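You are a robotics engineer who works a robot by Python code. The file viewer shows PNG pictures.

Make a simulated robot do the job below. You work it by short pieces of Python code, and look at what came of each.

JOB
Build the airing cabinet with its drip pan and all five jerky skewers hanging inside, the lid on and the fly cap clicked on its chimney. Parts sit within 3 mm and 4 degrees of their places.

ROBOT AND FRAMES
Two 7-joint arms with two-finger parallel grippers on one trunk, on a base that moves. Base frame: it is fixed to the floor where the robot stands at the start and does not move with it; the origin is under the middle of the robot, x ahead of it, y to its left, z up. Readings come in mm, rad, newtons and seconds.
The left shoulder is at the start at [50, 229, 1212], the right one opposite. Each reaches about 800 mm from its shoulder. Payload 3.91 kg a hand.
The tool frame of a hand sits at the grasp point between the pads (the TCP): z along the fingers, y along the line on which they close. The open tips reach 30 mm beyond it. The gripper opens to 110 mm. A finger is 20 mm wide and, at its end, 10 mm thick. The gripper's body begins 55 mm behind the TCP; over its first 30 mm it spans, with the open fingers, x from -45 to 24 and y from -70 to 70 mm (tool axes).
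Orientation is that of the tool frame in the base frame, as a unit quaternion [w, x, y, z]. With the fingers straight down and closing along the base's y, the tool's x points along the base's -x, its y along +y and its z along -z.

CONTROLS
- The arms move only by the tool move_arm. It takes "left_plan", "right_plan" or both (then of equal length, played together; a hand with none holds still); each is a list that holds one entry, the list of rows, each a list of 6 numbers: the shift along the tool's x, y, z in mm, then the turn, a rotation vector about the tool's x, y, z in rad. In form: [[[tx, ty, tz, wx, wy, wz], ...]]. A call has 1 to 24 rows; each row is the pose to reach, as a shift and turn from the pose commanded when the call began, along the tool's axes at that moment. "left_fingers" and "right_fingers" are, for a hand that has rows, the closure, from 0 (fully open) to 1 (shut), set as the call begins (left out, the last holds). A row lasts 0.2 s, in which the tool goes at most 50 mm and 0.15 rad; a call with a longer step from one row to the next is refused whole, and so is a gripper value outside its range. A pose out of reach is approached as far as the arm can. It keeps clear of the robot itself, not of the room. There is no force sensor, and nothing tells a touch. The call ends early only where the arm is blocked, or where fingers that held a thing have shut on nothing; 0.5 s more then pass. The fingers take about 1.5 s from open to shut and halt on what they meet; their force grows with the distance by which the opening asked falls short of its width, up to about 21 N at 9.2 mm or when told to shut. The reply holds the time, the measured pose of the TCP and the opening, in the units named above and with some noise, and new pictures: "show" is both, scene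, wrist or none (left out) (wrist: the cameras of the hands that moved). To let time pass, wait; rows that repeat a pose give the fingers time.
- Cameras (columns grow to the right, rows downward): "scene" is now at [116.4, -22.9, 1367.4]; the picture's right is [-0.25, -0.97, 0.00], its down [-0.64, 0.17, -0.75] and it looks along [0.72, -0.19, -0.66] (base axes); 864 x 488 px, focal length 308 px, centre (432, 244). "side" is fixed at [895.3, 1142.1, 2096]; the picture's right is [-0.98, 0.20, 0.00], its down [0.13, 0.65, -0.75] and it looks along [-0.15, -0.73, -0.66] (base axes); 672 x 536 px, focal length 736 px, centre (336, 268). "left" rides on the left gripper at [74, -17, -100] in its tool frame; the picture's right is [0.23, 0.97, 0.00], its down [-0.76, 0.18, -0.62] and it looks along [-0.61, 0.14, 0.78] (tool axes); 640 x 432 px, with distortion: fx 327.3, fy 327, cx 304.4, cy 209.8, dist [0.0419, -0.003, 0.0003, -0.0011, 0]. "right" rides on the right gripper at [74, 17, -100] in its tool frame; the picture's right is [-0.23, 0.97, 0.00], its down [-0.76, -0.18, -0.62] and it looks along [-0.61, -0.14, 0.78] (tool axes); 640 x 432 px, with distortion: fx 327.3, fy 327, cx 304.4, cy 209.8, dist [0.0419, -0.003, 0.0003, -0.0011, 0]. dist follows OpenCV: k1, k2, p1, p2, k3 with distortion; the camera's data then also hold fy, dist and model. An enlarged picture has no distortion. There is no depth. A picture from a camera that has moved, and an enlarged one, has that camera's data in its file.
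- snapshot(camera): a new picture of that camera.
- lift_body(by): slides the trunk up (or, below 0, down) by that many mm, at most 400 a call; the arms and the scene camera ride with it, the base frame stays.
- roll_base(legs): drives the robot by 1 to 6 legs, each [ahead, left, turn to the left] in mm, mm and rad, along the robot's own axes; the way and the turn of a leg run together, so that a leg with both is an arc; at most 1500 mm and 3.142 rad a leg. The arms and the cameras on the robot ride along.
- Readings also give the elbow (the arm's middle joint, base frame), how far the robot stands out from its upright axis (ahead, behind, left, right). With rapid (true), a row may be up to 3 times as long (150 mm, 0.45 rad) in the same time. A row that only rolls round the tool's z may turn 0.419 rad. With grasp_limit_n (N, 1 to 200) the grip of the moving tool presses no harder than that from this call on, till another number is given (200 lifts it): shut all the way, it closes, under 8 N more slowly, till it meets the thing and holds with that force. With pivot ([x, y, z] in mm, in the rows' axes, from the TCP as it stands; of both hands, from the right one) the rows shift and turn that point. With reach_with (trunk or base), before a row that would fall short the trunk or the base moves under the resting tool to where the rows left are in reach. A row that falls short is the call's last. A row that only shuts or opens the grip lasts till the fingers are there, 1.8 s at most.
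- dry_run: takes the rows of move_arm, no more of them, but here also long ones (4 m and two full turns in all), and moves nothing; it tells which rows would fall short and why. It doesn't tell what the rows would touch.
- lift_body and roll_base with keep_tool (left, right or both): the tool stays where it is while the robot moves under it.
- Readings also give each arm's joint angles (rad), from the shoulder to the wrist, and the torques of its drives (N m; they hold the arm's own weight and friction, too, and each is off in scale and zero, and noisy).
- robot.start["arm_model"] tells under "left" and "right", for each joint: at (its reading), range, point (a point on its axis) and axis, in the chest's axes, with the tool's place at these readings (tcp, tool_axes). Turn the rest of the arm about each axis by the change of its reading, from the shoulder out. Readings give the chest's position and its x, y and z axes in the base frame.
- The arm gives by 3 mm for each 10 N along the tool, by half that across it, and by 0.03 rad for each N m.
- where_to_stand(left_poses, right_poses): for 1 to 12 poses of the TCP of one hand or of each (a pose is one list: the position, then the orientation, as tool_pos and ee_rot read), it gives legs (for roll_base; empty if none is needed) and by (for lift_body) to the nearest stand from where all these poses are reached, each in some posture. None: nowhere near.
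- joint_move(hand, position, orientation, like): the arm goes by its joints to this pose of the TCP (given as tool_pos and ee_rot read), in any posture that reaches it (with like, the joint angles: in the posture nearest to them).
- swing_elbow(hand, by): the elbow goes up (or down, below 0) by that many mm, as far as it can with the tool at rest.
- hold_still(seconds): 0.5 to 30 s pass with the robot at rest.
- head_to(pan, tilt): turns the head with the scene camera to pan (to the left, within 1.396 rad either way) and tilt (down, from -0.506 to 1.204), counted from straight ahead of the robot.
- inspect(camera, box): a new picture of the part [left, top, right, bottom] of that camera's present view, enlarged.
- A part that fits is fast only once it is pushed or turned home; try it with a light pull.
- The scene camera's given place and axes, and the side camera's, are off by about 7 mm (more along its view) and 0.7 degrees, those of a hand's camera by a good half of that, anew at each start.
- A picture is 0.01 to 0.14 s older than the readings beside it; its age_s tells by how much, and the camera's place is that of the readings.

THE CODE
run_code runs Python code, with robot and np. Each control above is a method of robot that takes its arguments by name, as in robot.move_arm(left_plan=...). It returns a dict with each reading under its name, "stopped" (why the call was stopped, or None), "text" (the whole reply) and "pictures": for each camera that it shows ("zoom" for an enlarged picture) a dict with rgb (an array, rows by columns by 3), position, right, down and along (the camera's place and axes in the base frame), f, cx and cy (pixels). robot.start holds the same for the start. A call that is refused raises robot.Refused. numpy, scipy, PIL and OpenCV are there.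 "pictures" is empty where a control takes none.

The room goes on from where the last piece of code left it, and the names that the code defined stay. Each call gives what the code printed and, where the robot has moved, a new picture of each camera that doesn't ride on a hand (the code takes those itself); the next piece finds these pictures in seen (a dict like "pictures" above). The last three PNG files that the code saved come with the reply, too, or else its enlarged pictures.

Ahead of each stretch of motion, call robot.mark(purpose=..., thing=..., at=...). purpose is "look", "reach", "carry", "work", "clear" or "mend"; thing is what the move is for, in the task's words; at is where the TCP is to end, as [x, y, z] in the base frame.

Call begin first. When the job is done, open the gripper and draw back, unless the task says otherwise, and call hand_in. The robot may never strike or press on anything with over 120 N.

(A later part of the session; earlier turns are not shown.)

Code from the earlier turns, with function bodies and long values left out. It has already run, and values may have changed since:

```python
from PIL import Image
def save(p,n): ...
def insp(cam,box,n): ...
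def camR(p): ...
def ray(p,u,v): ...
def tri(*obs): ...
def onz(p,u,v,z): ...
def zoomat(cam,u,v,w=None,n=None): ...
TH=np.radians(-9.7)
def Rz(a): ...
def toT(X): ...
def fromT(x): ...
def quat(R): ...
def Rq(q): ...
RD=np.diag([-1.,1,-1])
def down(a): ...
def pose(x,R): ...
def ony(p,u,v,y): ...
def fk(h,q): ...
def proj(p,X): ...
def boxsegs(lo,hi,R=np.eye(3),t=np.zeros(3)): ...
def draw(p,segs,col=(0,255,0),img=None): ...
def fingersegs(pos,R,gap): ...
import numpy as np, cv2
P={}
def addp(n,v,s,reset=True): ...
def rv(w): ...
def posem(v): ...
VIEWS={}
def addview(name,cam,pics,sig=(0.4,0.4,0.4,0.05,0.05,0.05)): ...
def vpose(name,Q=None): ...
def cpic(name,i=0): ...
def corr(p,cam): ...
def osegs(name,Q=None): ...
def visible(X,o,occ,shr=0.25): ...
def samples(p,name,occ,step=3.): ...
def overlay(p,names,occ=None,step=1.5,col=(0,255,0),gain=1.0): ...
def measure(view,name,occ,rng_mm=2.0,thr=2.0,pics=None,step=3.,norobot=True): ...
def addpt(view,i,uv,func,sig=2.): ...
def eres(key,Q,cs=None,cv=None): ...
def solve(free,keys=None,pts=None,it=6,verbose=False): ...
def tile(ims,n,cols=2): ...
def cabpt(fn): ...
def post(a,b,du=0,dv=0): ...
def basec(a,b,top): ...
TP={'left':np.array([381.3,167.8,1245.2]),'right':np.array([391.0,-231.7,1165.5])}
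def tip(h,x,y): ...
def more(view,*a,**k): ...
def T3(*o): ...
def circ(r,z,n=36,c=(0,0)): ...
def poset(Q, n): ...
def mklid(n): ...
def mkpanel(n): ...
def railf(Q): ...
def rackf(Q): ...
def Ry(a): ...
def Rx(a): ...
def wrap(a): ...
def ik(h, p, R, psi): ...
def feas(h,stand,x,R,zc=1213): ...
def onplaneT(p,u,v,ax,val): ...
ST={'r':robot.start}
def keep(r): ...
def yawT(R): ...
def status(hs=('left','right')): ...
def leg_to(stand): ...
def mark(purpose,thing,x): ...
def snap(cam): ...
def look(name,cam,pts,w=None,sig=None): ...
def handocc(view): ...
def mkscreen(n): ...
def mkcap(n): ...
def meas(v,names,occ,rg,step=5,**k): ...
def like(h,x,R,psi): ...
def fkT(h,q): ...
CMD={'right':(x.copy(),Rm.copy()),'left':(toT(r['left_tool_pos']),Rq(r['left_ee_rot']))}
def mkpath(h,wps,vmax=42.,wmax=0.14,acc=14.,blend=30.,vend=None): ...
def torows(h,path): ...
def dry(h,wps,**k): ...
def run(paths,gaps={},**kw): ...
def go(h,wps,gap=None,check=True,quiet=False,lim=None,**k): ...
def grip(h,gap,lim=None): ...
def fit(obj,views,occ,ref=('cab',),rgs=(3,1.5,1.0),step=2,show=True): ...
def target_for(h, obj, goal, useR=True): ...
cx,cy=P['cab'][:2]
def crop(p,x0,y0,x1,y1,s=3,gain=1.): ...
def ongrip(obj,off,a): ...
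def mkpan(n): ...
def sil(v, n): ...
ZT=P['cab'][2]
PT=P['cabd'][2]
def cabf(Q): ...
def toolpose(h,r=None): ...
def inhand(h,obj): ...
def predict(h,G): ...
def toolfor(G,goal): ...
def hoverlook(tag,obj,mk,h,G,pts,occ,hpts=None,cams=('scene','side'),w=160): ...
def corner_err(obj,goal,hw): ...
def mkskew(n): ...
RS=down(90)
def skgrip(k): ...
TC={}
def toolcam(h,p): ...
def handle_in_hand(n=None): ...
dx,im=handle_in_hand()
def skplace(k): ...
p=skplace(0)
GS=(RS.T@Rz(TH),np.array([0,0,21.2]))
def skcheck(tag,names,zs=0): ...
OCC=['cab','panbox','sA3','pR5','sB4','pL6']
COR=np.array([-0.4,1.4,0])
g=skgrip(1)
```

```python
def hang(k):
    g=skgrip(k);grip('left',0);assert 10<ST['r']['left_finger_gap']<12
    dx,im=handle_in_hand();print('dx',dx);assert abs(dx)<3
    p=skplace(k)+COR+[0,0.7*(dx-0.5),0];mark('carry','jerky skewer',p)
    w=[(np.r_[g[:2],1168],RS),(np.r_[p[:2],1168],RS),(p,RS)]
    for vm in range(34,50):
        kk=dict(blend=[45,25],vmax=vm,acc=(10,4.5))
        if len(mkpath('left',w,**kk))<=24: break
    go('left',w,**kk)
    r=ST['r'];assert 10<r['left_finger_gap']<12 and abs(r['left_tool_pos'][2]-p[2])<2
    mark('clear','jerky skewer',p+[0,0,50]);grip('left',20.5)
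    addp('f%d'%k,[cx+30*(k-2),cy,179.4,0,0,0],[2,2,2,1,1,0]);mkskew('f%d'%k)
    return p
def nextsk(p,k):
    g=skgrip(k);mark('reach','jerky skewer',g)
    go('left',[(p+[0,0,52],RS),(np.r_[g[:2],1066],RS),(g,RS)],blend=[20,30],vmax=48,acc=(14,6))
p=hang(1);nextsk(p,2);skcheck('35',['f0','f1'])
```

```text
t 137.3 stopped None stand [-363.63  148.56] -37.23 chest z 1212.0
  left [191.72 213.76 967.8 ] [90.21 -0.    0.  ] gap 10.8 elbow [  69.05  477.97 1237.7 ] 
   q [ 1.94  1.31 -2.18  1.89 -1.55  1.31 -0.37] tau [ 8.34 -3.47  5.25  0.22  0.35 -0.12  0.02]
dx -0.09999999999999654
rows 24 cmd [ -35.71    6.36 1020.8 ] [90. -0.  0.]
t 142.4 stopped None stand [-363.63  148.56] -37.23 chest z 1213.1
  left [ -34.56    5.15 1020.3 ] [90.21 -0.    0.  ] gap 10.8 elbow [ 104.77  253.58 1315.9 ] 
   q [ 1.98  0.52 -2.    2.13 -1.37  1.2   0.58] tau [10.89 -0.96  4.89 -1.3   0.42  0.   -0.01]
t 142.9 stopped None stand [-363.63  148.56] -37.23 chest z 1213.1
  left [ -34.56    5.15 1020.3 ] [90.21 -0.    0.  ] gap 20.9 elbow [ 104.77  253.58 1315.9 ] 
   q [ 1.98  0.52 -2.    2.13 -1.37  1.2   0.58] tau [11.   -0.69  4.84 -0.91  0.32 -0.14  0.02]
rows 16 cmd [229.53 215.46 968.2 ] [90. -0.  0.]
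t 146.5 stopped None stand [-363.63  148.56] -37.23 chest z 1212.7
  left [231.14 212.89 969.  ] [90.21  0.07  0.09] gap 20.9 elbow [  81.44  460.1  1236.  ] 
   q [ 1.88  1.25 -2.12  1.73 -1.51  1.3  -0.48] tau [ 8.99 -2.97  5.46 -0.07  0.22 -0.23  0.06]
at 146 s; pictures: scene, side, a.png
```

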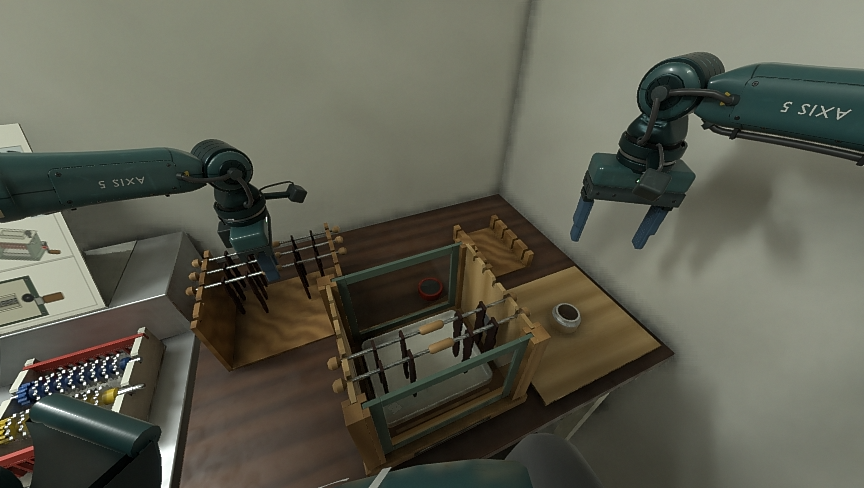

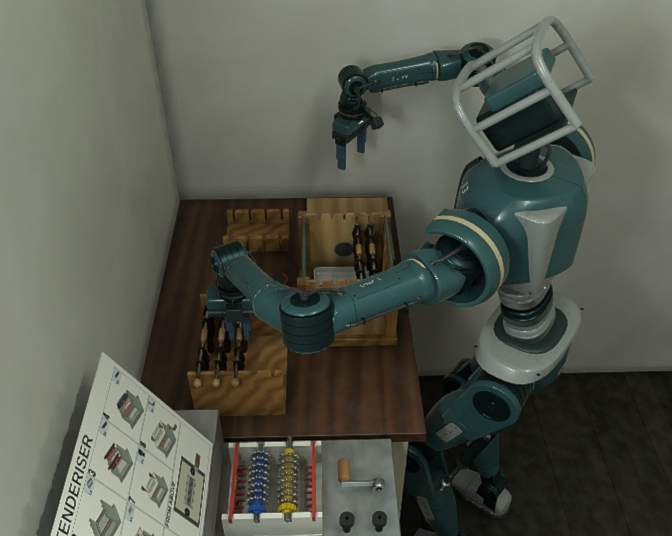

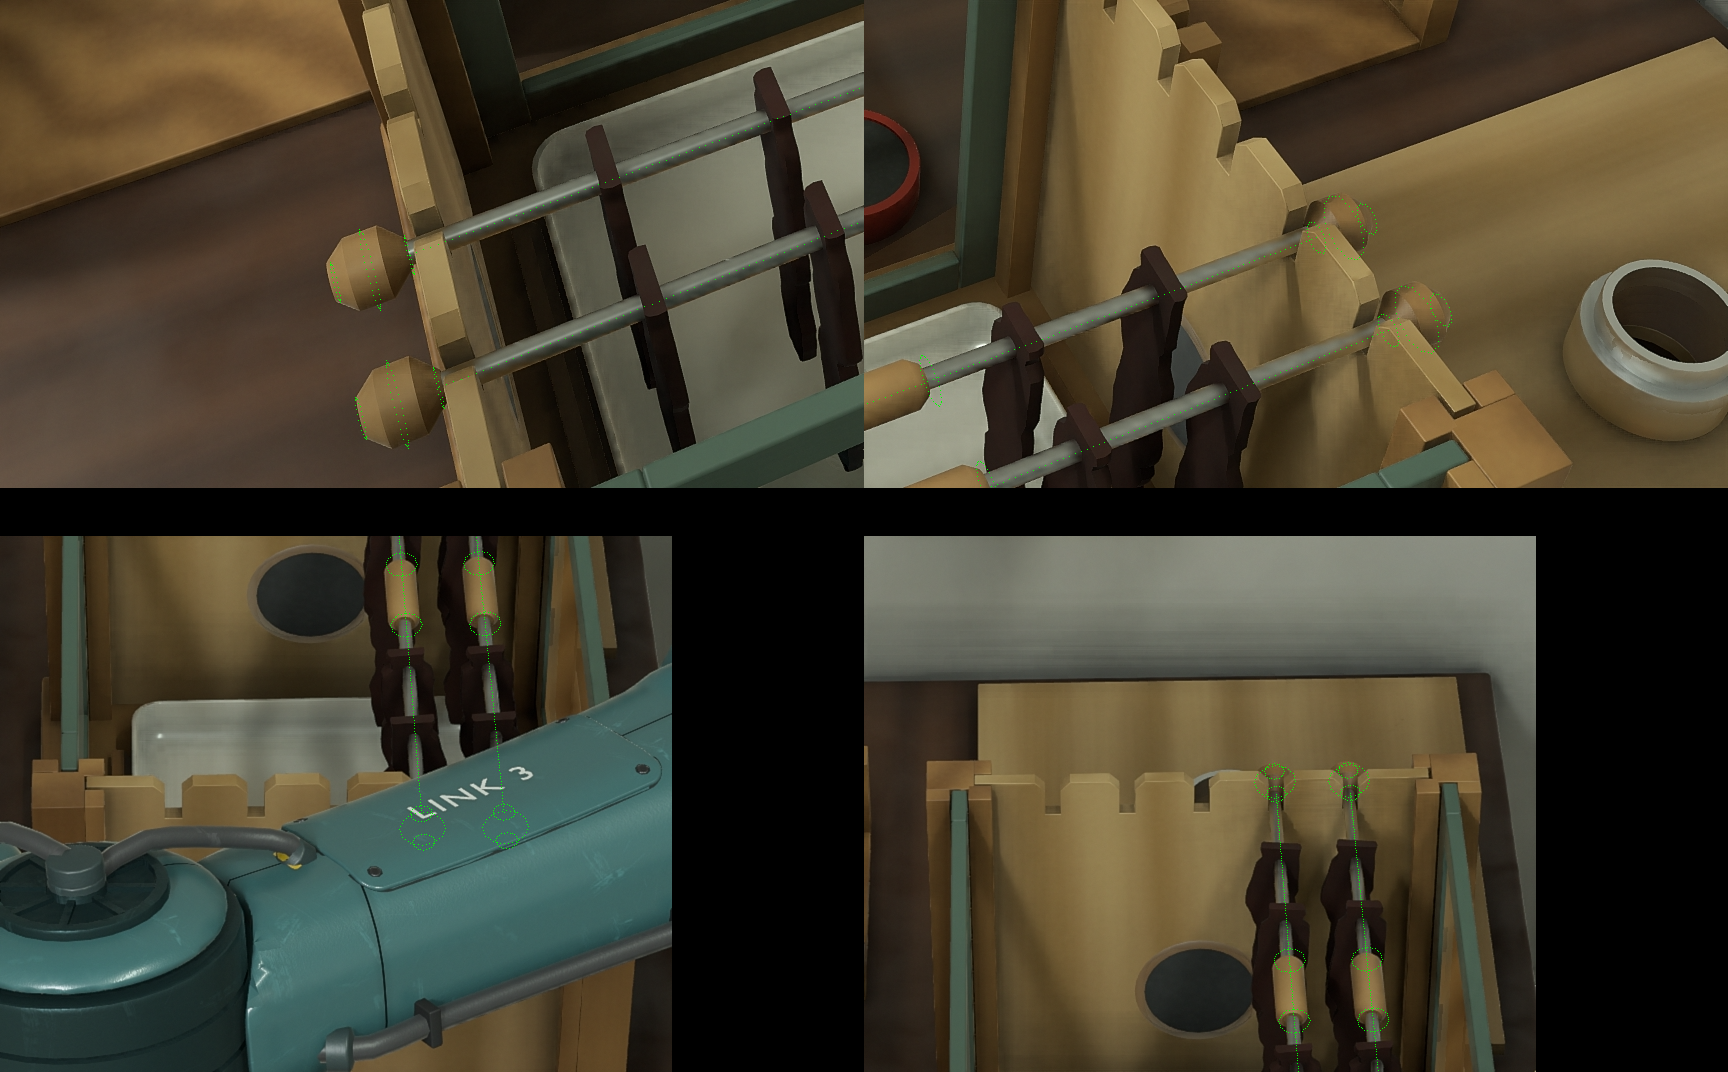

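```python
COR=np.array([-0.5,0.9,0])
p=hang(2);nextsk(p,3);p=hang(3);nextsk(p,4);skcheck('36',['f0','f1','f3','f2'])
```

```text
t 147.0 stopped None stand [-363.63  148.56] -37.23 chest z 1212.7
  left [231.   213.07 968.9 ] [90.21  0.07  0.09] gap 11.1 elbow [  81.44  460.1  1236.  ] 
   q [ 1.88  1.25 -2.12  1.73 -1.51  1.3  -0.48] tau [ 9.31 -3.77  5.69 -0.19  0.32 -0.16 -0.01]
dx 0.5000000000000036
rows 24 cmd [  -5.81    6.28 1020.8 ] [90. -0.  0.]
t 152.2 stopped None stand [-363.63  148.56] -37.23 chest z 1213.1
  left [  -5.07    4.71 1021.1 ] [90.21  0.07  0.09] gap 11.1 elbow [ 110.39  266.41 1307.9 ] 
   q [ 1.96  0.57 -2.01  2.07 -1.37  1.23  0.48] tau [11.04 -1.1   4.93 -0.71  0.23 -0.21  0.03]
t 152.7 stopped None stand [-363.63  148.56] -37.23 chest z 1213.1
  left [  -5.26    4.68 1021.  ] [90.21  0.07  0.09] gap 20.8 elbow [ 110.39  266.41 1307.9 ] 
   q [ 1.96  0.57 -2.01  2.07 -1.37  1.23  0.48] tau [11.19 -0.87  4.95 -1.15  0.3  -0.17  0.01]
rows 16 cmd [267.03 215.46 968.2 ] [90. -0.  0.]
t 156.2 stopped None stand [-363.63  148.56] -37.23 chest z 1213.2
  left [268.12 213.73 968.2 ] [90.21  0.07  0.09] gap 20.8 elbow [  87.91  439.49 1239.6 ] 
   q [ 1.86  1.18 -2.13  1.55 -1.45  1.29 -0.59] tau [10.05 -3.59  5.43 -0.77  0.35 -0.19 -0.03]
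t 156.8 stopped None stand [-363.63  148.56] -37.23 chest z 1213.2
  left [268.14 213.63 968.3 ] [90.21  0.07  0.09] gap 11.1 elbow [  87.91  439.49 1239.6 ] 
   q [ 1.86  1.18 -2.13  1.55 -1.45  1.29 -0.59] tau [ 9.83 -3.36  5.49 -0.59  0.29 -0.16  0.  ]
dx 0.8000000000000043
rows 24 cmd [  24.19    6.49 1020.8 ] [90. -0.  0.]
t 162.1 stopped None stand [-363.63  148.56] -37.23 chest z 1212.7
  left [  24.94    4.87 1020.9 ] [90.21  0.07  0.09] gap 11.1 elbow [ 106.36  275.15 1306.5 ] 
   q [ 1.97  0.6  -2.04  2.   -1.35  1.23  0.37] tau [11.4  -0.94  5.04 -1.19  0.23 -0.15  0.04]
t 162.6 stopped None stand [-363.63  148.56] -37.23 chest z 1212.7
  left [  24.95    4.77 1020.8 ] [90.21 -0.01  0.16] gap 20.9 elbow [ 106.36  275.15 1306.5 ] 
   q [ 1.97  0.6  -2.04  2.   -1.36  1.23  0.37] tau [11.38 -0.94  4.89 -0.8   0.29 -0.14  0.  ]
rows 16 cmd [304.53 215.46 968.2 ] [90. -0.  0.]
t 166.3 stopped None stand [-363.63  148.56] -37.23 chest z 1212.8
  left [304.27 214.13 967.5 ] [90.21  0.07  0.09] gap 20.9 elbow [ 100.15  415.92 1244.1 ] 
   q [ 1.86  1.08 -2.18  1.35 -1.35  1.26 -0.72] tau [11.89 -3.62  5.16 -1.29  0.33 -0.05  0.03]
at 166 s; pictures: scene, side, a.png
```

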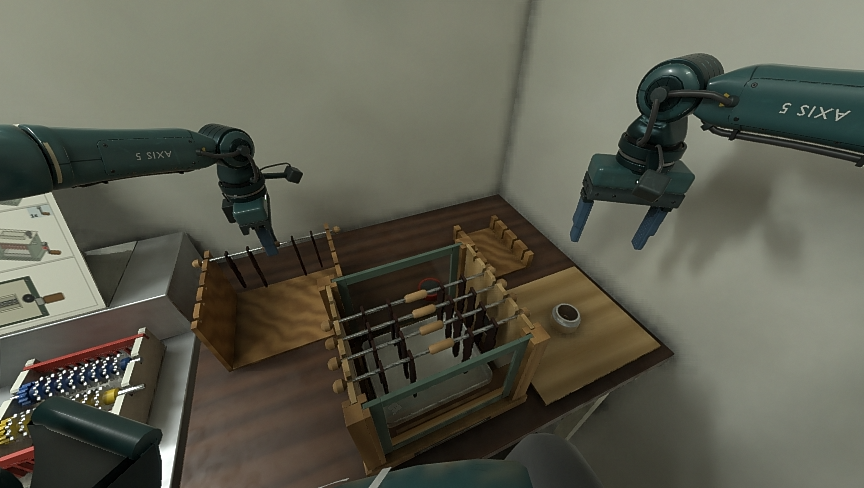

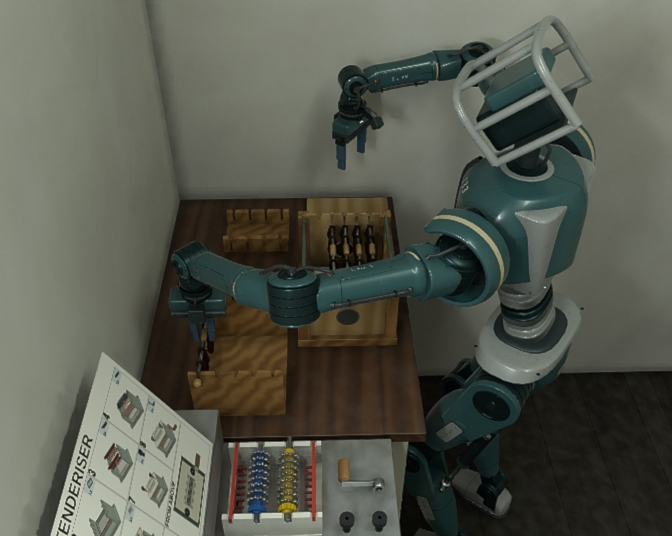

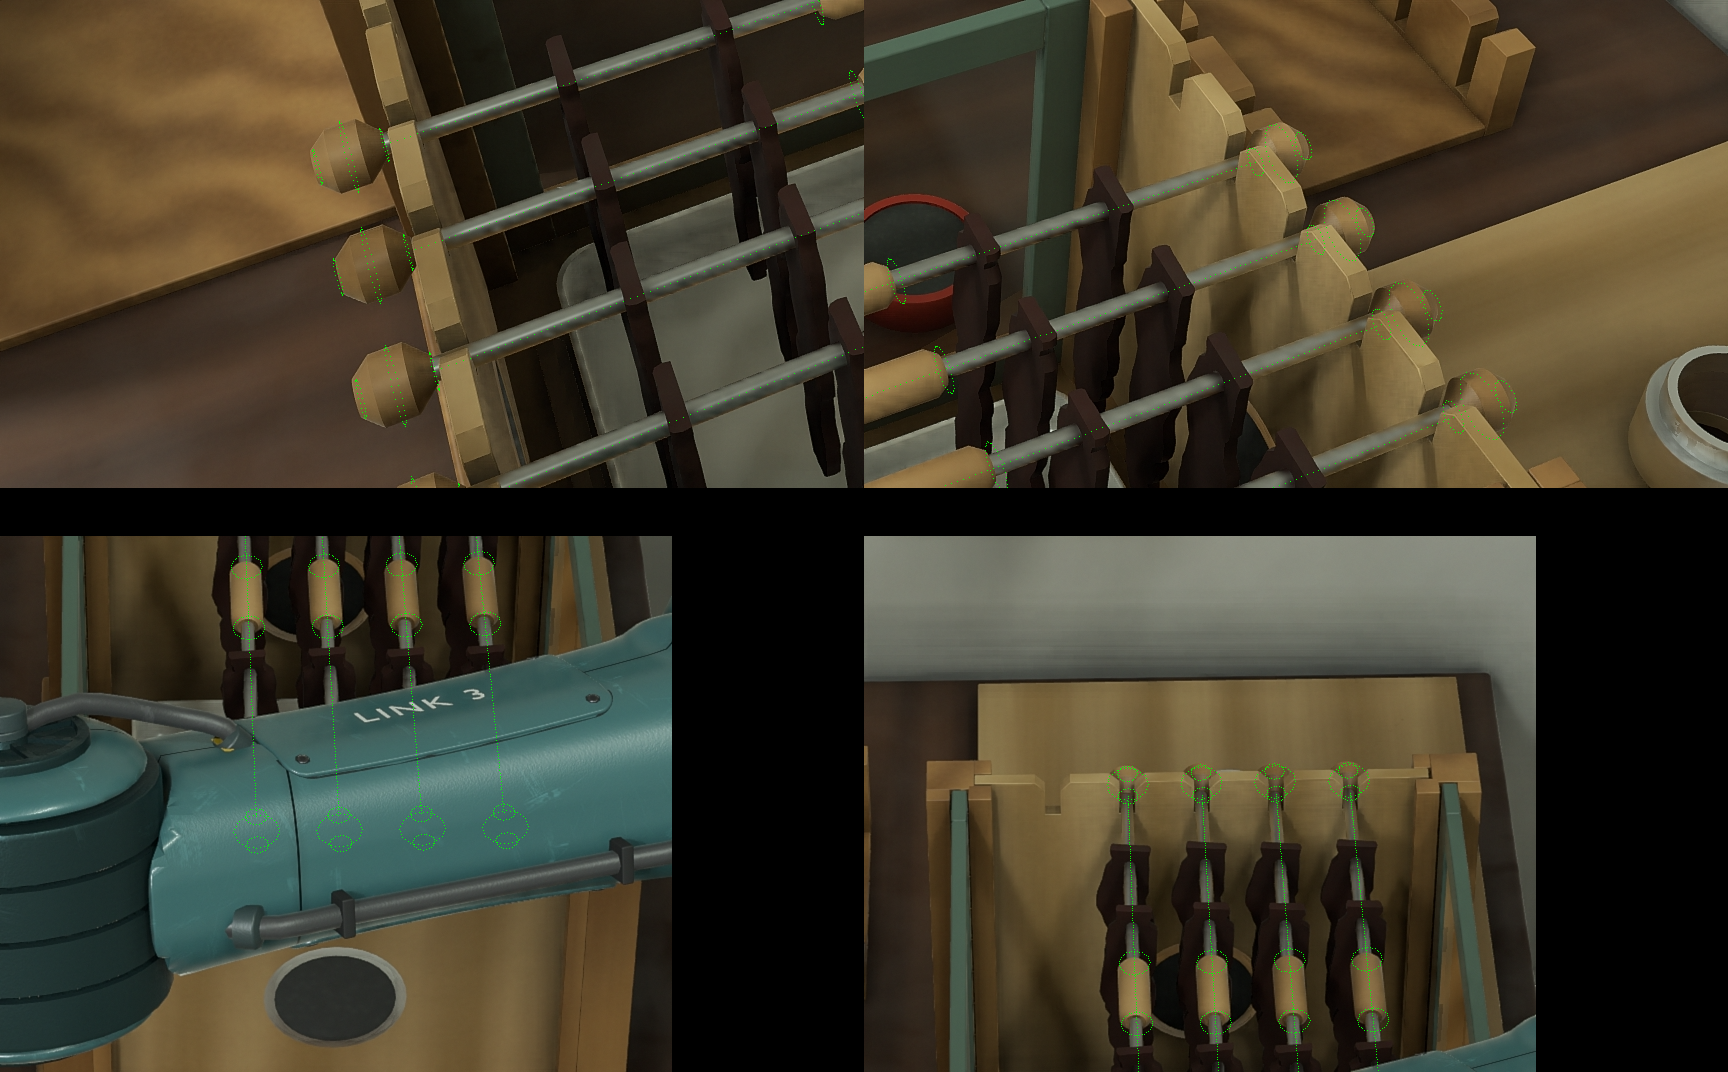

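```python
p=hang(4)
RC=down(180);gC=np.r_[P['cap0'][:2],ZT+32.5]
RLd=down(-35);gLd=np.r_[P['lid0'][:2],ZT+45.5];print(gC,gLd)
wl=[(p+[0,0,62],RS),([gC[0]+6,gC[1],1112],RC)];wr=[(gLd+[0,0,100],RLd),(gLd,RLd)]
print(dry('left',wl+[(gC,RC)]),dry('right',wr+[(gLd+[0,0,213],RLd),([cx,cy,1078],RLd),([cx,cy,1052],RLd)]))
```

```text
t 166.8 stopped None stand [-363.63  148.56] -37.23 chest z 1212.8
  left [304.29 214.03 967.7 ] [90.21 -0.01  0.16] gap 10.5 elbow [ 100.15  415.92 1244.1 ] 
   q [ 1.86  1.08 -2.18  1.35 -1.35  1.26 -0.72] tau [11.08 -3.1   5.1  -0.8   0.31 -0.11 -0.02]
dx -0.09999999999999654
rows 24 cmd [  54.19    5.86 1020.8 ] [90. -0.  0.]
t 172.0 stopped None stand [-363.63  148.56] -37.23 chest z 1212.2
  left [  55.06    3.12 1022.1 ] [90.21  0.07  0.09] gap 10.5 elbow [ 108.9   282.28 1312.3 ] 
   q [ 2.    0.61 -2.1   1.93 -1.32  1.21  0.26] tau [11.51 -0.89  5.1  -1.03  0.18 -0.23  0.07]
t 172.6 stopped None stand [-363.63  148.56] -37.23 chest z 1212.2
  left [  55.04    3.22 1021.8 ] [90.21  0.07  0.09] gap 20.7 elbow [ 108.9   282.28 1312.3 ] 
   q [ 2.    0.61 -2.1   1.93 -1.32  1.21  0.26] tau [11.75 -1.11  5.14 -1.38  0.3  -0.14  0.01]
[163.96 -76.35 852.7 ] [ -25.45 -287.97  865.7 ]
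(22, 'every row is in reach') (21, 'right hand would fall short: row 18, 19, 20, 21 (row 18: the arm would meet the other arm; short by 34.0 mm and 0.0 rad; the last pose is in reach with the trunk moved by -250.0 mm; with reach_with the robot looks for a place from which the rows are in reach)')
at 173 s; pictures: scene, side, 635_zoom.png
```

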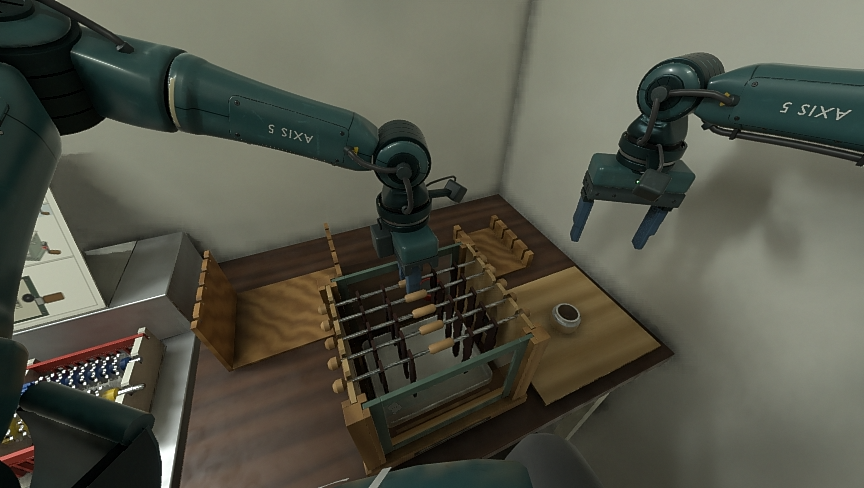

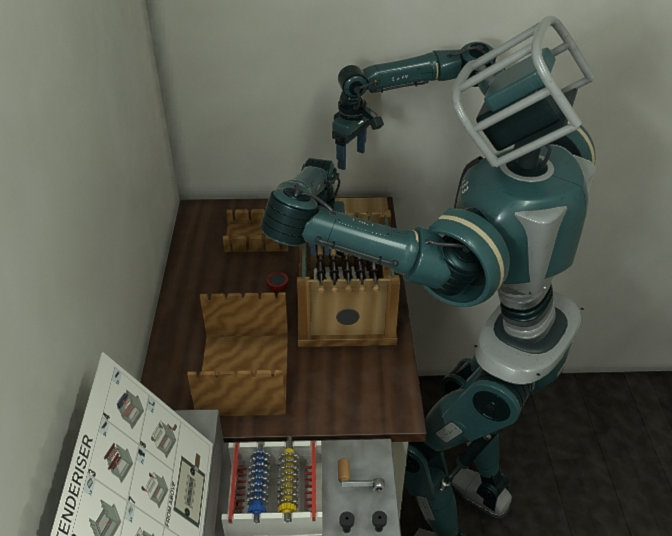

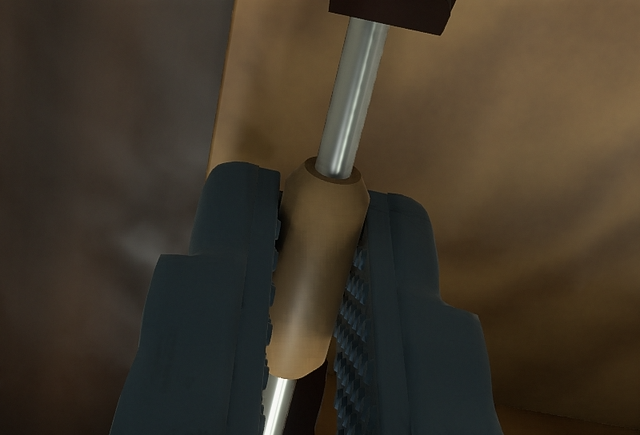

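```python
mark('reach','lid',gLd)
pl=mkpath('left',wl,blend=22,vmax=40,acc=(10,10));pr=mkpath('right',wr,vmax=22,acc=(5,3));print(len(pl),len(pr))
run({'left':pl,'right':pr});status()
skcheck('37',['f0','f1','f2','f4','f3'])
f=look('R37','right',[gLd-[0,0,10]],w=320)
tile([overlay(corr(f,'right'),['lid0']),snap('left')['rgb'],overlay(corr(zoomat('scene',566,310),'scene'),['lid0'])],'b.png')
```

```text
17 16
t 176.5 stopped None stand [-363.63  148.56] -37.23 chest z 1212.7
  left [ 169.95  -77.88 1111.9 ] [-179.94   -0.23   -0.02] gap 20.7 elbow [  78.93  208.89 1340.6 ] 
   q [ 2.06  0.34 -2.16  1.2  -0.98  1.4   1.32] tau [15.56 -0.26  4.25 -2.68  0.19 -0.21  0.04]
  right [ -23.13 -286.7   866.2 ] [-34.86  -0.06   0.25] gap 80.1 elbow [-295.41 -322.38 1183.6 ] 
   q [ 1.5   0.39 -1.99  1.25 -1.49  1.13 -2.33] tau [10.89  0.46  4.32 -0.78 -0.06  0.05 -0.03]
at 176 s; pictures: scene, side, a.png, b.png
```

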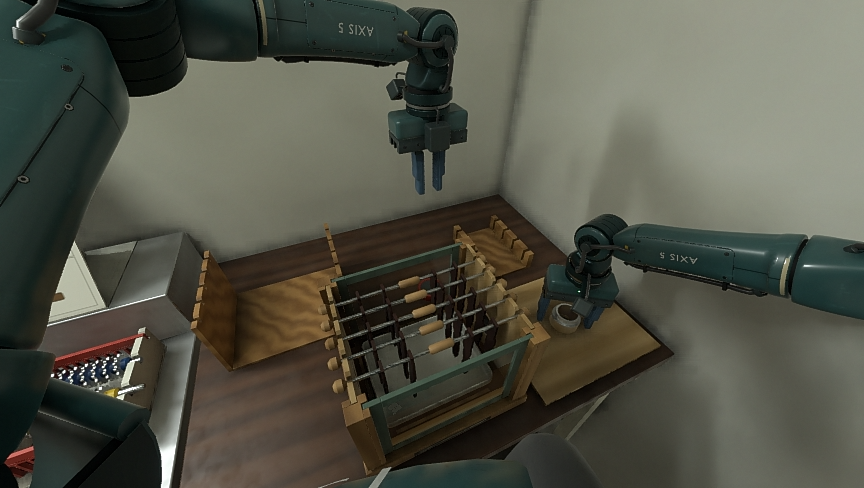

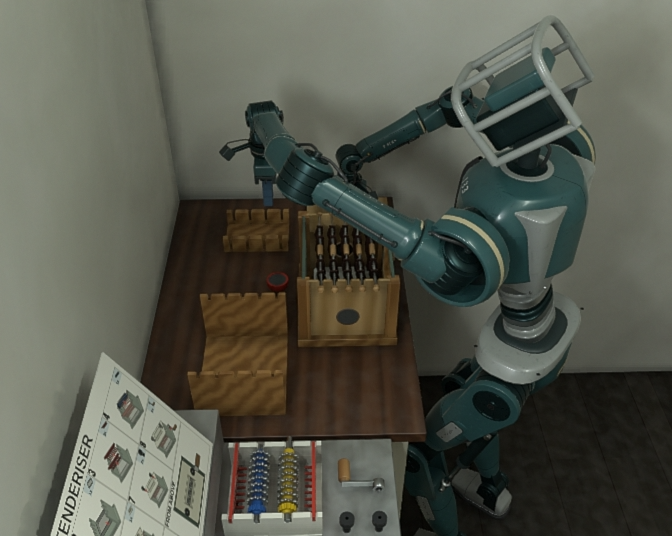

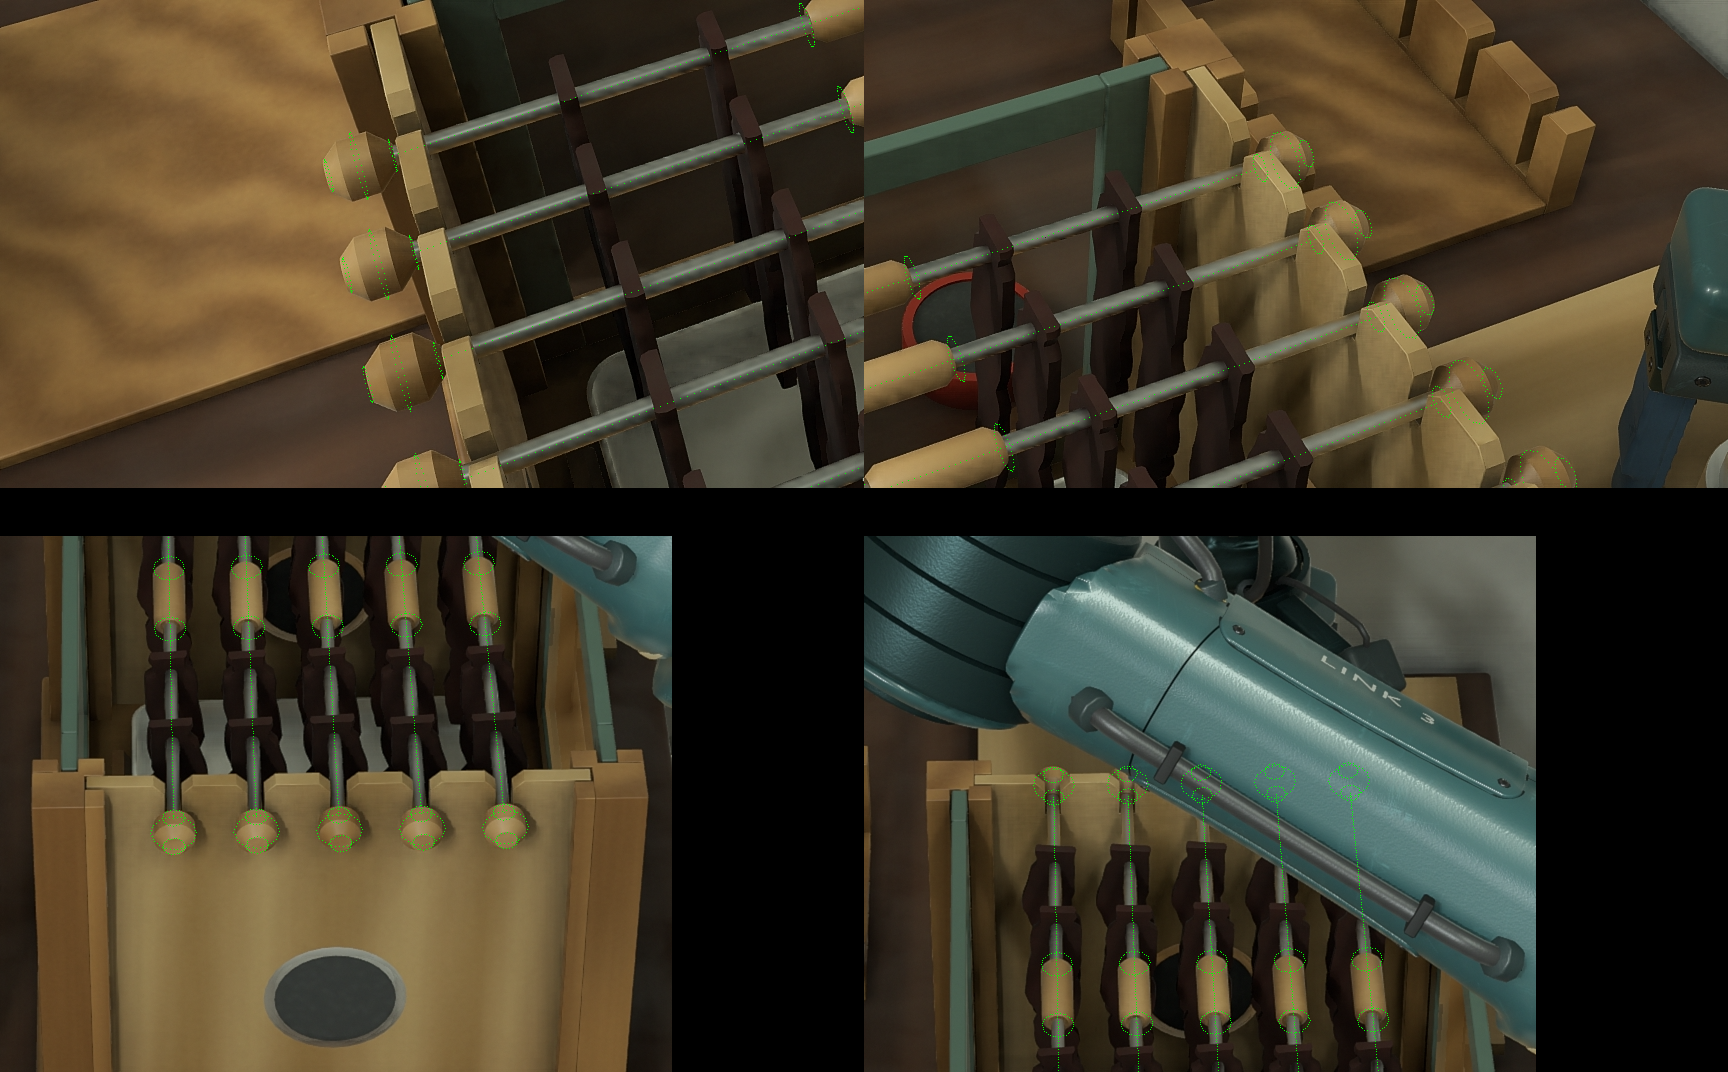

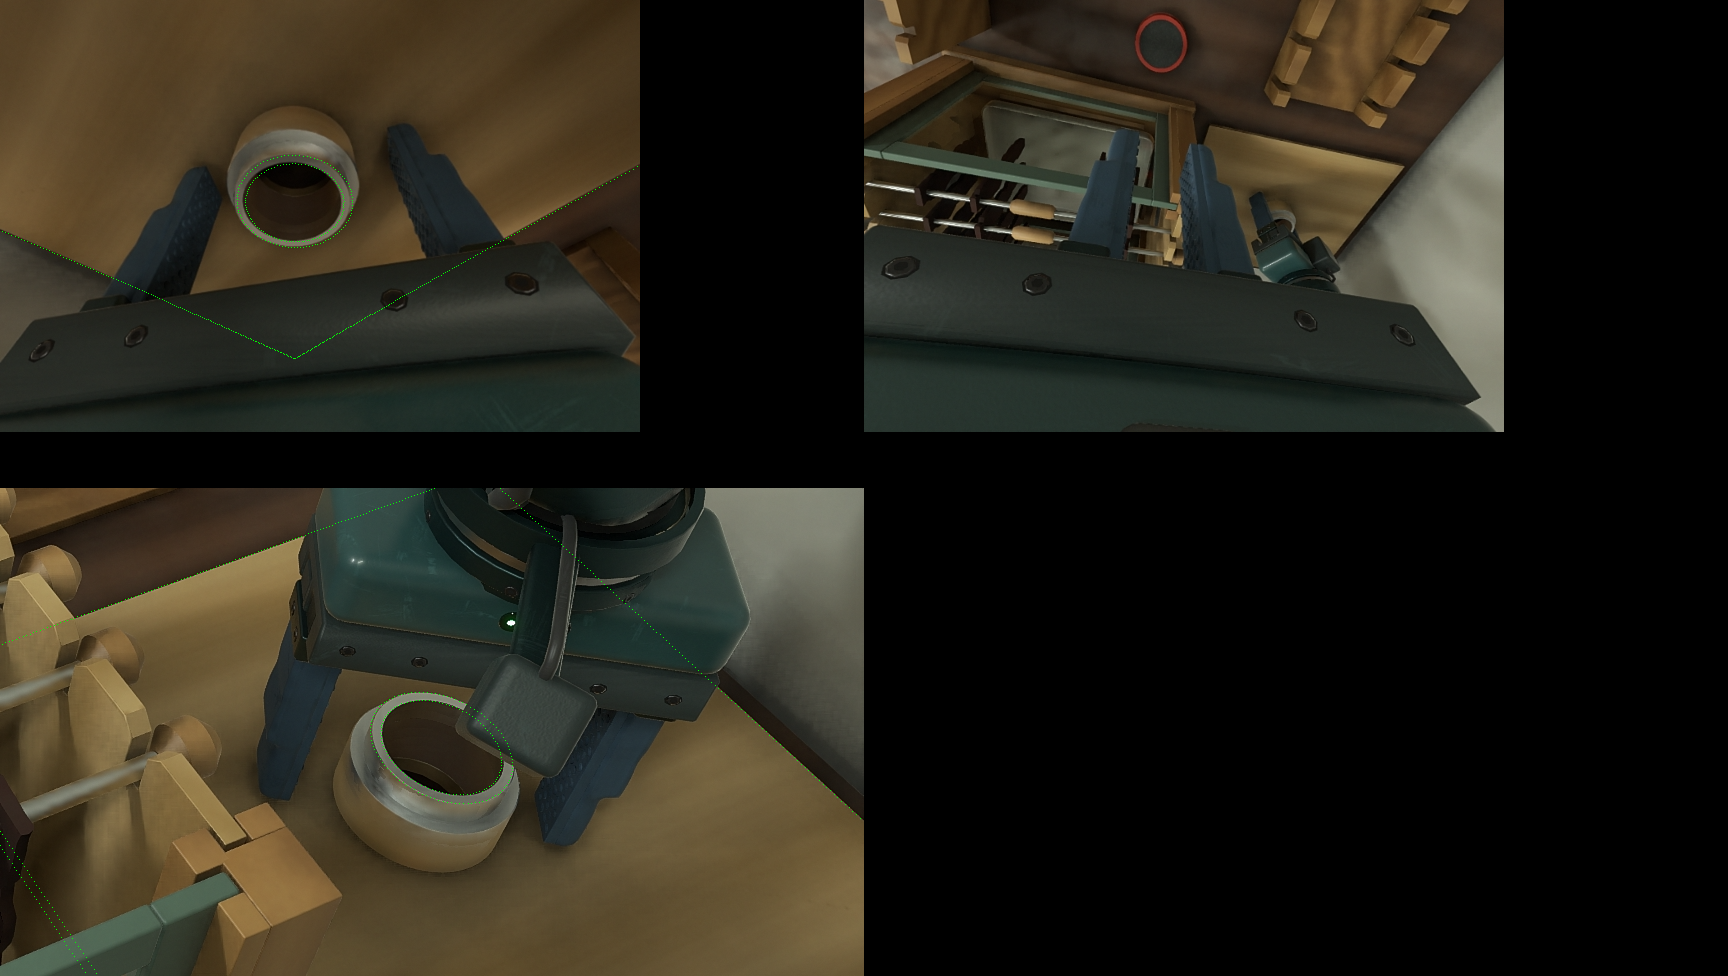

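```python
def vistool(h,view):
    R,t=vpose(view);Rt=R@TC[h][0].T;return Rt,t-Rt@TC[h][1]
look('R37','right',[gLd-[0,0,5],[60,-420,832],[90,-200,832]],w=200,sig=(1.5,1.5,1.5,.07,.07,.07))
for rg in (2,1): meas('R37',['lid0'],[],rg,step=1.5);solve(['v_R37'],keys=[('R37','lid0')],pts=[],verbose=rg==1)
Rt,tt=vistool('right','R37');print(toT(tt),yawT(Rt))
d=(gLd-toT(tt))*[1,1,0];print(d)
c0=CMD['right'][0]
run({'right':[(c0+d*s,RLd) for s in (.5,.9,.9,.9,.9,.9)]},{'right':0});status(('right',))
look('R38','right',[gLd-[0,0,5],[60,-420,832],[90,-200,832]],w=200,sig=(1.5,1.5,1.5,.07,.07,.07))
for rg in (2.5,1): meas('R38',['lid0'],[],rg,step=1.5);solve(['v_R38'],keys=[('R38','lid0')],pts=[],verbose=rg==1)
Rt,tt=vistool('right','R38');print(toT(tt),yawT(Rt))
save(VIEWS['R38']['full'],'a.png')
```

```text
v_R37 [ 1.22  0.04  0.04 -0.01  0.01  0.01] +- [0.18 0.23 0.29 0.07 0.06 0.07]
('R37', 'lid0') 157 med mm 0.10; 
[ -24.04 -286.85  865.8 ] [-34.94  -0.07   0.09]
[-1.41 -1.12 -0.  ]
t 178.2 stopped None stand [-363.63  148.56] -37.23 chest z 1212.7
  right [ -25.73 -288.66  866.7 ] [-34.86   0.02   0.11] gap 52.7 elbow [-298.08 -323.35 1181.5 ] 
   q [ 1.5   0.4  -1.99  1.26 -1.49  1.13 -2.34] tau [11.21  1.09  4.24 -0.84 -0.24  0.26  0.03]
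v_R38 [ 1.65  0.24 -0.91 -0.01  0.01  0.02] +- [0.18 0.22 0.29 0.07 0.06 0.07]
('R38', 'lid0') 154 med mm 0.11; 
[ -24.86 -288.24  866.07] [-34.83   0.09   0.11]
at 178 s; pictures: scene, side, a.png
```

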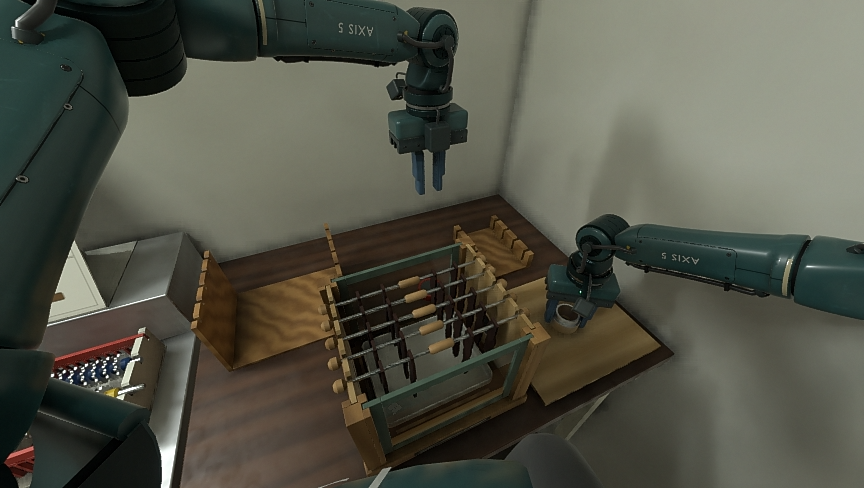

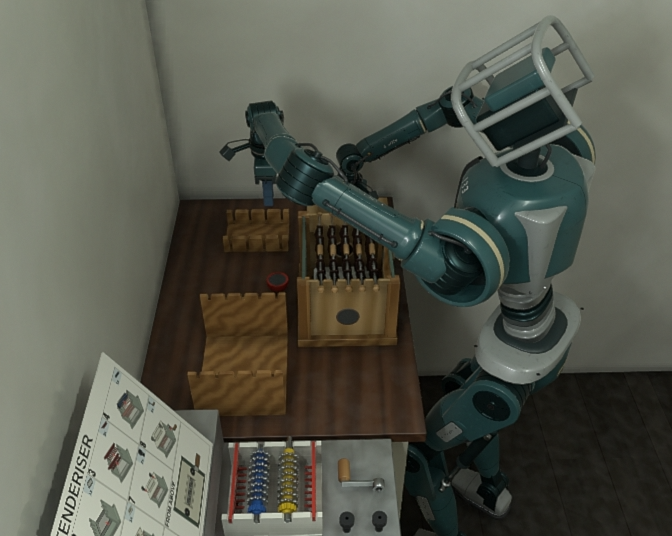

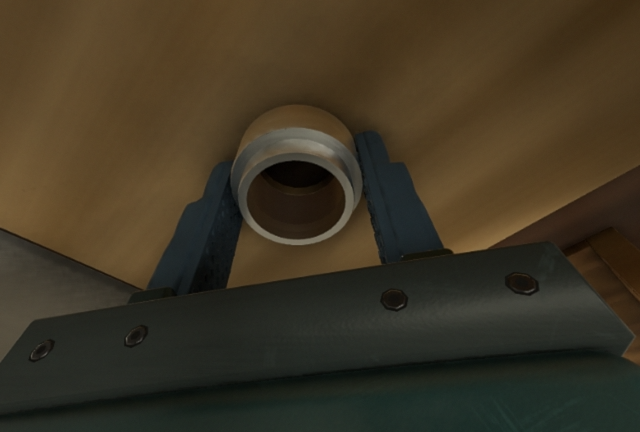

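```python
goalLid=[cx,cy,PT+0.2-P['lidd'][2],0]
mark('carry','lid',[cx,cy,1052.5])
c0=CMD['right'][0].copy()
GLd=(Rt.T@poset(P,'lid0')[0],Rt.T@(poset(P,'lid0')[1]-tt))
go('right',[(c0+[3,0,213],RLd)],vmax=16,acc=3.5)
def lidlook(tag,obj,init=None):
    addp(obj,predict('right',GLd) if init is None else init,[2,2,2,1,1,1]);mklid(obj);x,y,z=P[obj][:3];z+=ZT+10
    cs=[[x+a*100,y+b*120,z] for a in (-1,1) for b in (1,-1)]
    look('S'+tag,'scene',cs);look('D'+tag,'side',[[x,y+110,z],[x,y-100,z]]);look('L'+tag,'left',[[x+115,y+110,z],[x+115,y,z],[x+115,y-130,z]],w=160,sig=(1.2,1.2,1.2,.1,.1,.1))
    return [v for v in ('S'+tag,'D'+tag,'L'+tag) if v in VIEWS]
vs=lidlook('39','lid1')
tile([overlay(cpic('S39',i),['lid1']) for i in range(4)],'a.png');save(snap('right'),'b.png')
```

```text
rows 18 cmd [ -23.72 -288.98 1078.7 ] [-35.  -0.   0.]
t 182.2 stopped None stand [-363.63  148.56] -37.23 chest z 1210.1
  right [ -22.94 -287.78 1079.4 ] [-34.86   0.05   0.22] gap 52.7 elbow [-320.27 -329.47 1286.9 ] 
   q [ 1.86  0.47 -1.84  1.36 -1.29  1.5  -2.34] tau [11.67  0.45  5.61 -1.97 -0.01  0.08 -0.04]
at 182 s; pictures: scene, side, a.png, b.png
```

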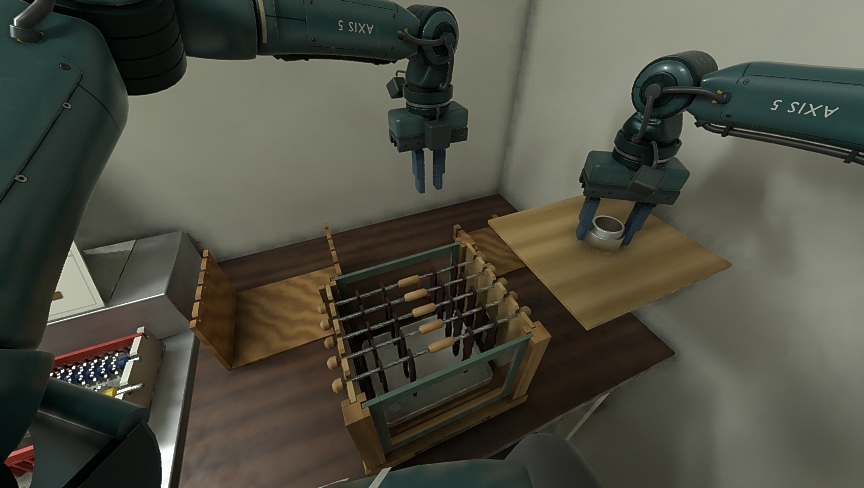

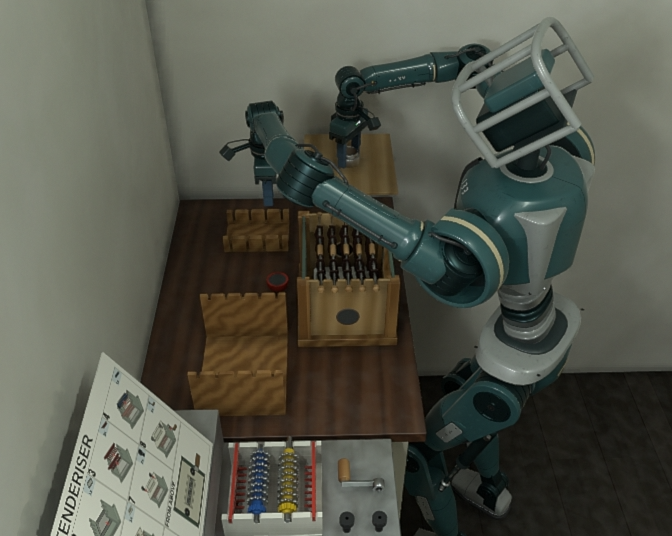

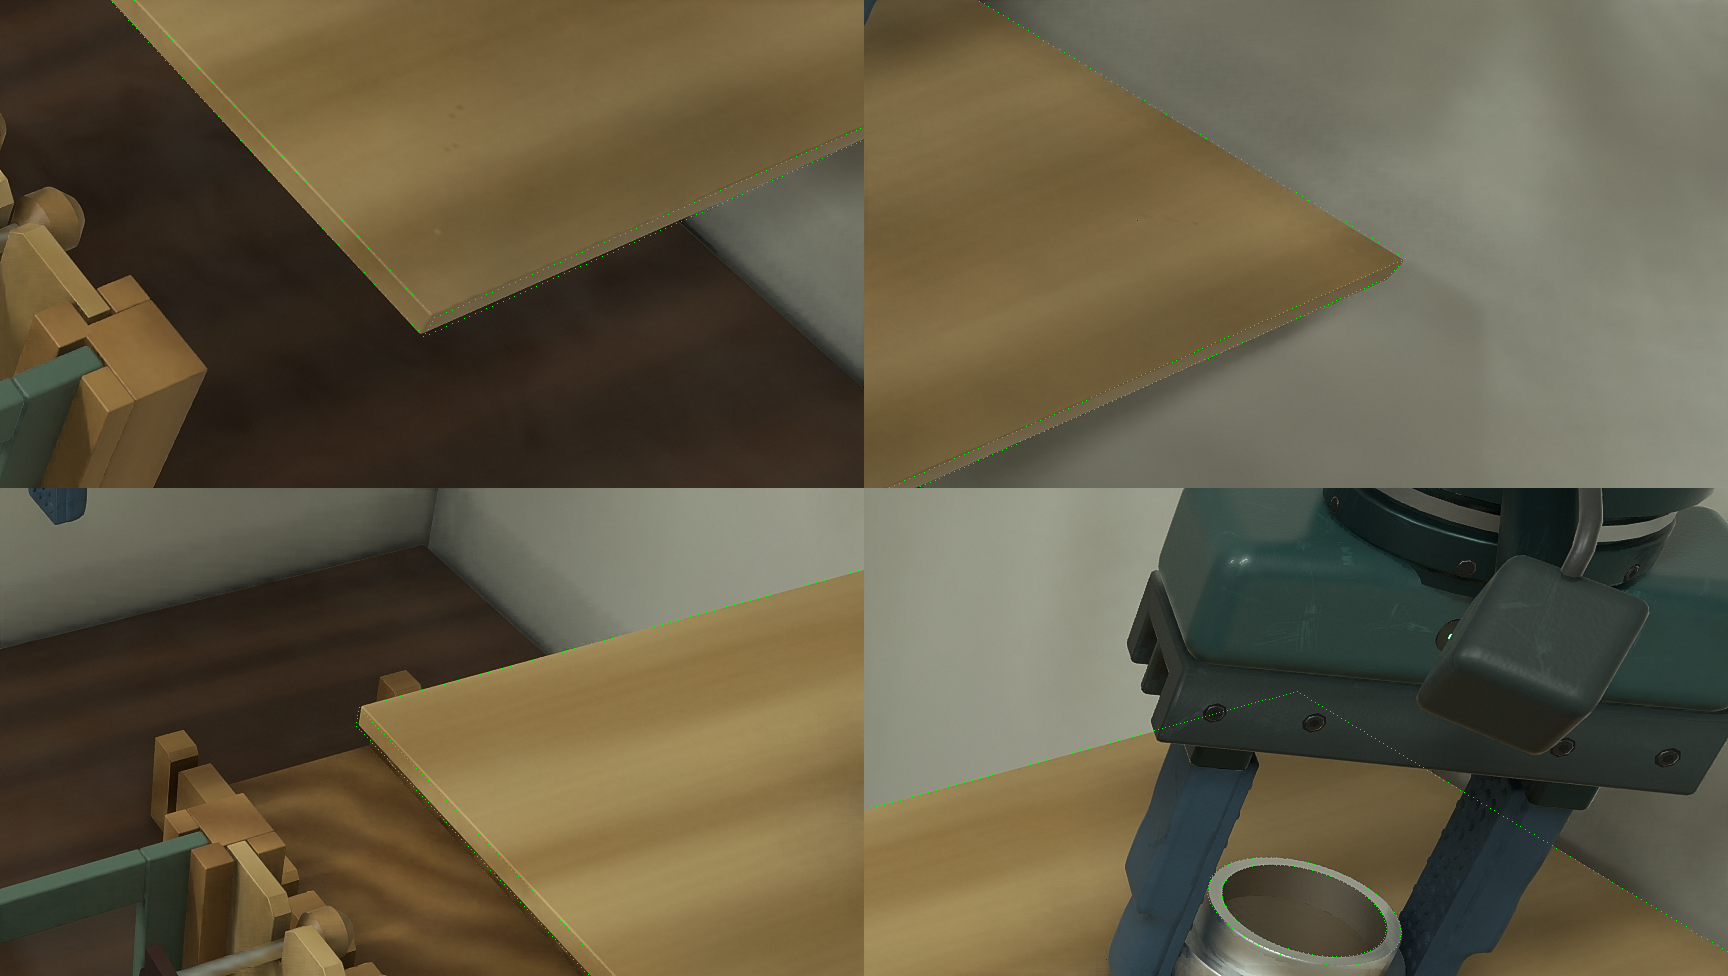

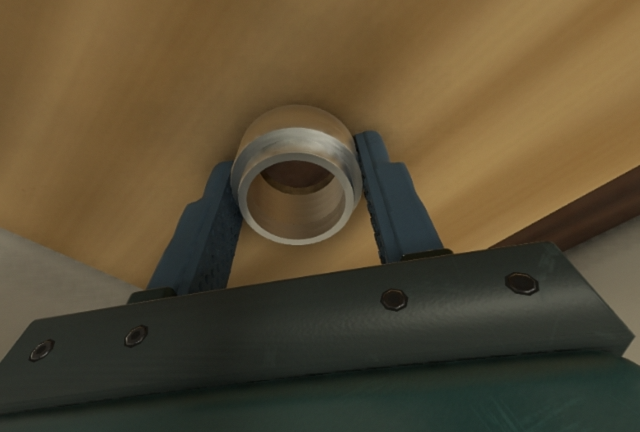

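```python
fit('lid1',vs,OCC+['lid1'],rgs=(2,1),show=False);print(P['lid1'])
xh,Rh=target_for('right','lid1',[cx,cy,PT+3.5,0],useR=False);print(xh,yawT(Rh))
go('right',[(np.r_[xh[:2],CMD['right'][0][2]],Rh),(xh,Rh)],blend=12,vmax=20,acc=(4,2.5))
vs=lidlook('40','lid2')
fit('lid2',vs,OCC+['lid2'],rgs=(2.5,1.5,0.8));print(P['lid2'][:2]-[cx,cy])
tile([overlay(cpic('S40',0),['lid2','cab']),overlay(cpic('S40',1),['lid2','cab']),overlay(cpic('D40',0),['lid2','cab']),overlay(corr(VIEWS['L40']['full'],'left'),['lid2','cab'])],'a.png')
```

```text
[ -22.78 -288.06  212.52   -0.25   -0.04    0.  ]
[  -6.24    4.46 1062.36] [-34.75  -0.     0.  ]
rows 22 cmd [  -6.24    4.46 1062.36] [-34.75  -0.     0.  ]
t 187.1 stopped None stand [-363.63  148.56] -37.23 chest z 1212.1
  right [  -6.03    3.84 1062.8 ] [-34.86   0.05   0.22] gap 52.7 elbow [-206.88 -214.12 1305.3 ] 
   q [ 1.89 -0.06 -1.77  1.54 -1.24  1.38 -1.65] tau [ 9.75  1.86  5.31 -2.5  -0.14 -0.08 -0.05]
lid2 [ -6.4    5.94 196.91  -0.25  -0.01   0.01] +- [0.07 0.1  0.19 0.04 0.06 0.07]
v_S40 [ 0.19  0.26  0.14  0.02 -0.02  0.01] +- [0.24 0.25 0.25 0.03 0.03 0.03]
v_L40 [-0.09  0.32 -0.02 -0.    0.01 -0.02] +- [0.79 0.45 0.98 0.08 0.09 0.08]
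('S40', 'lid2') 223 med mm 0.04; ('S40', 'cab') 241 med mm 0.09; ('D40', 'lid2') 262 med mm 0.10; ('D40', 'cab') 403 med mm 0.10; ('L40', 'lid2') 94 med mm 0.03; ('L40', 'cab') 22 med mm 0.01; 
[-1.1   0.56]
at 187 s; pictures: scene, side, a.png
```

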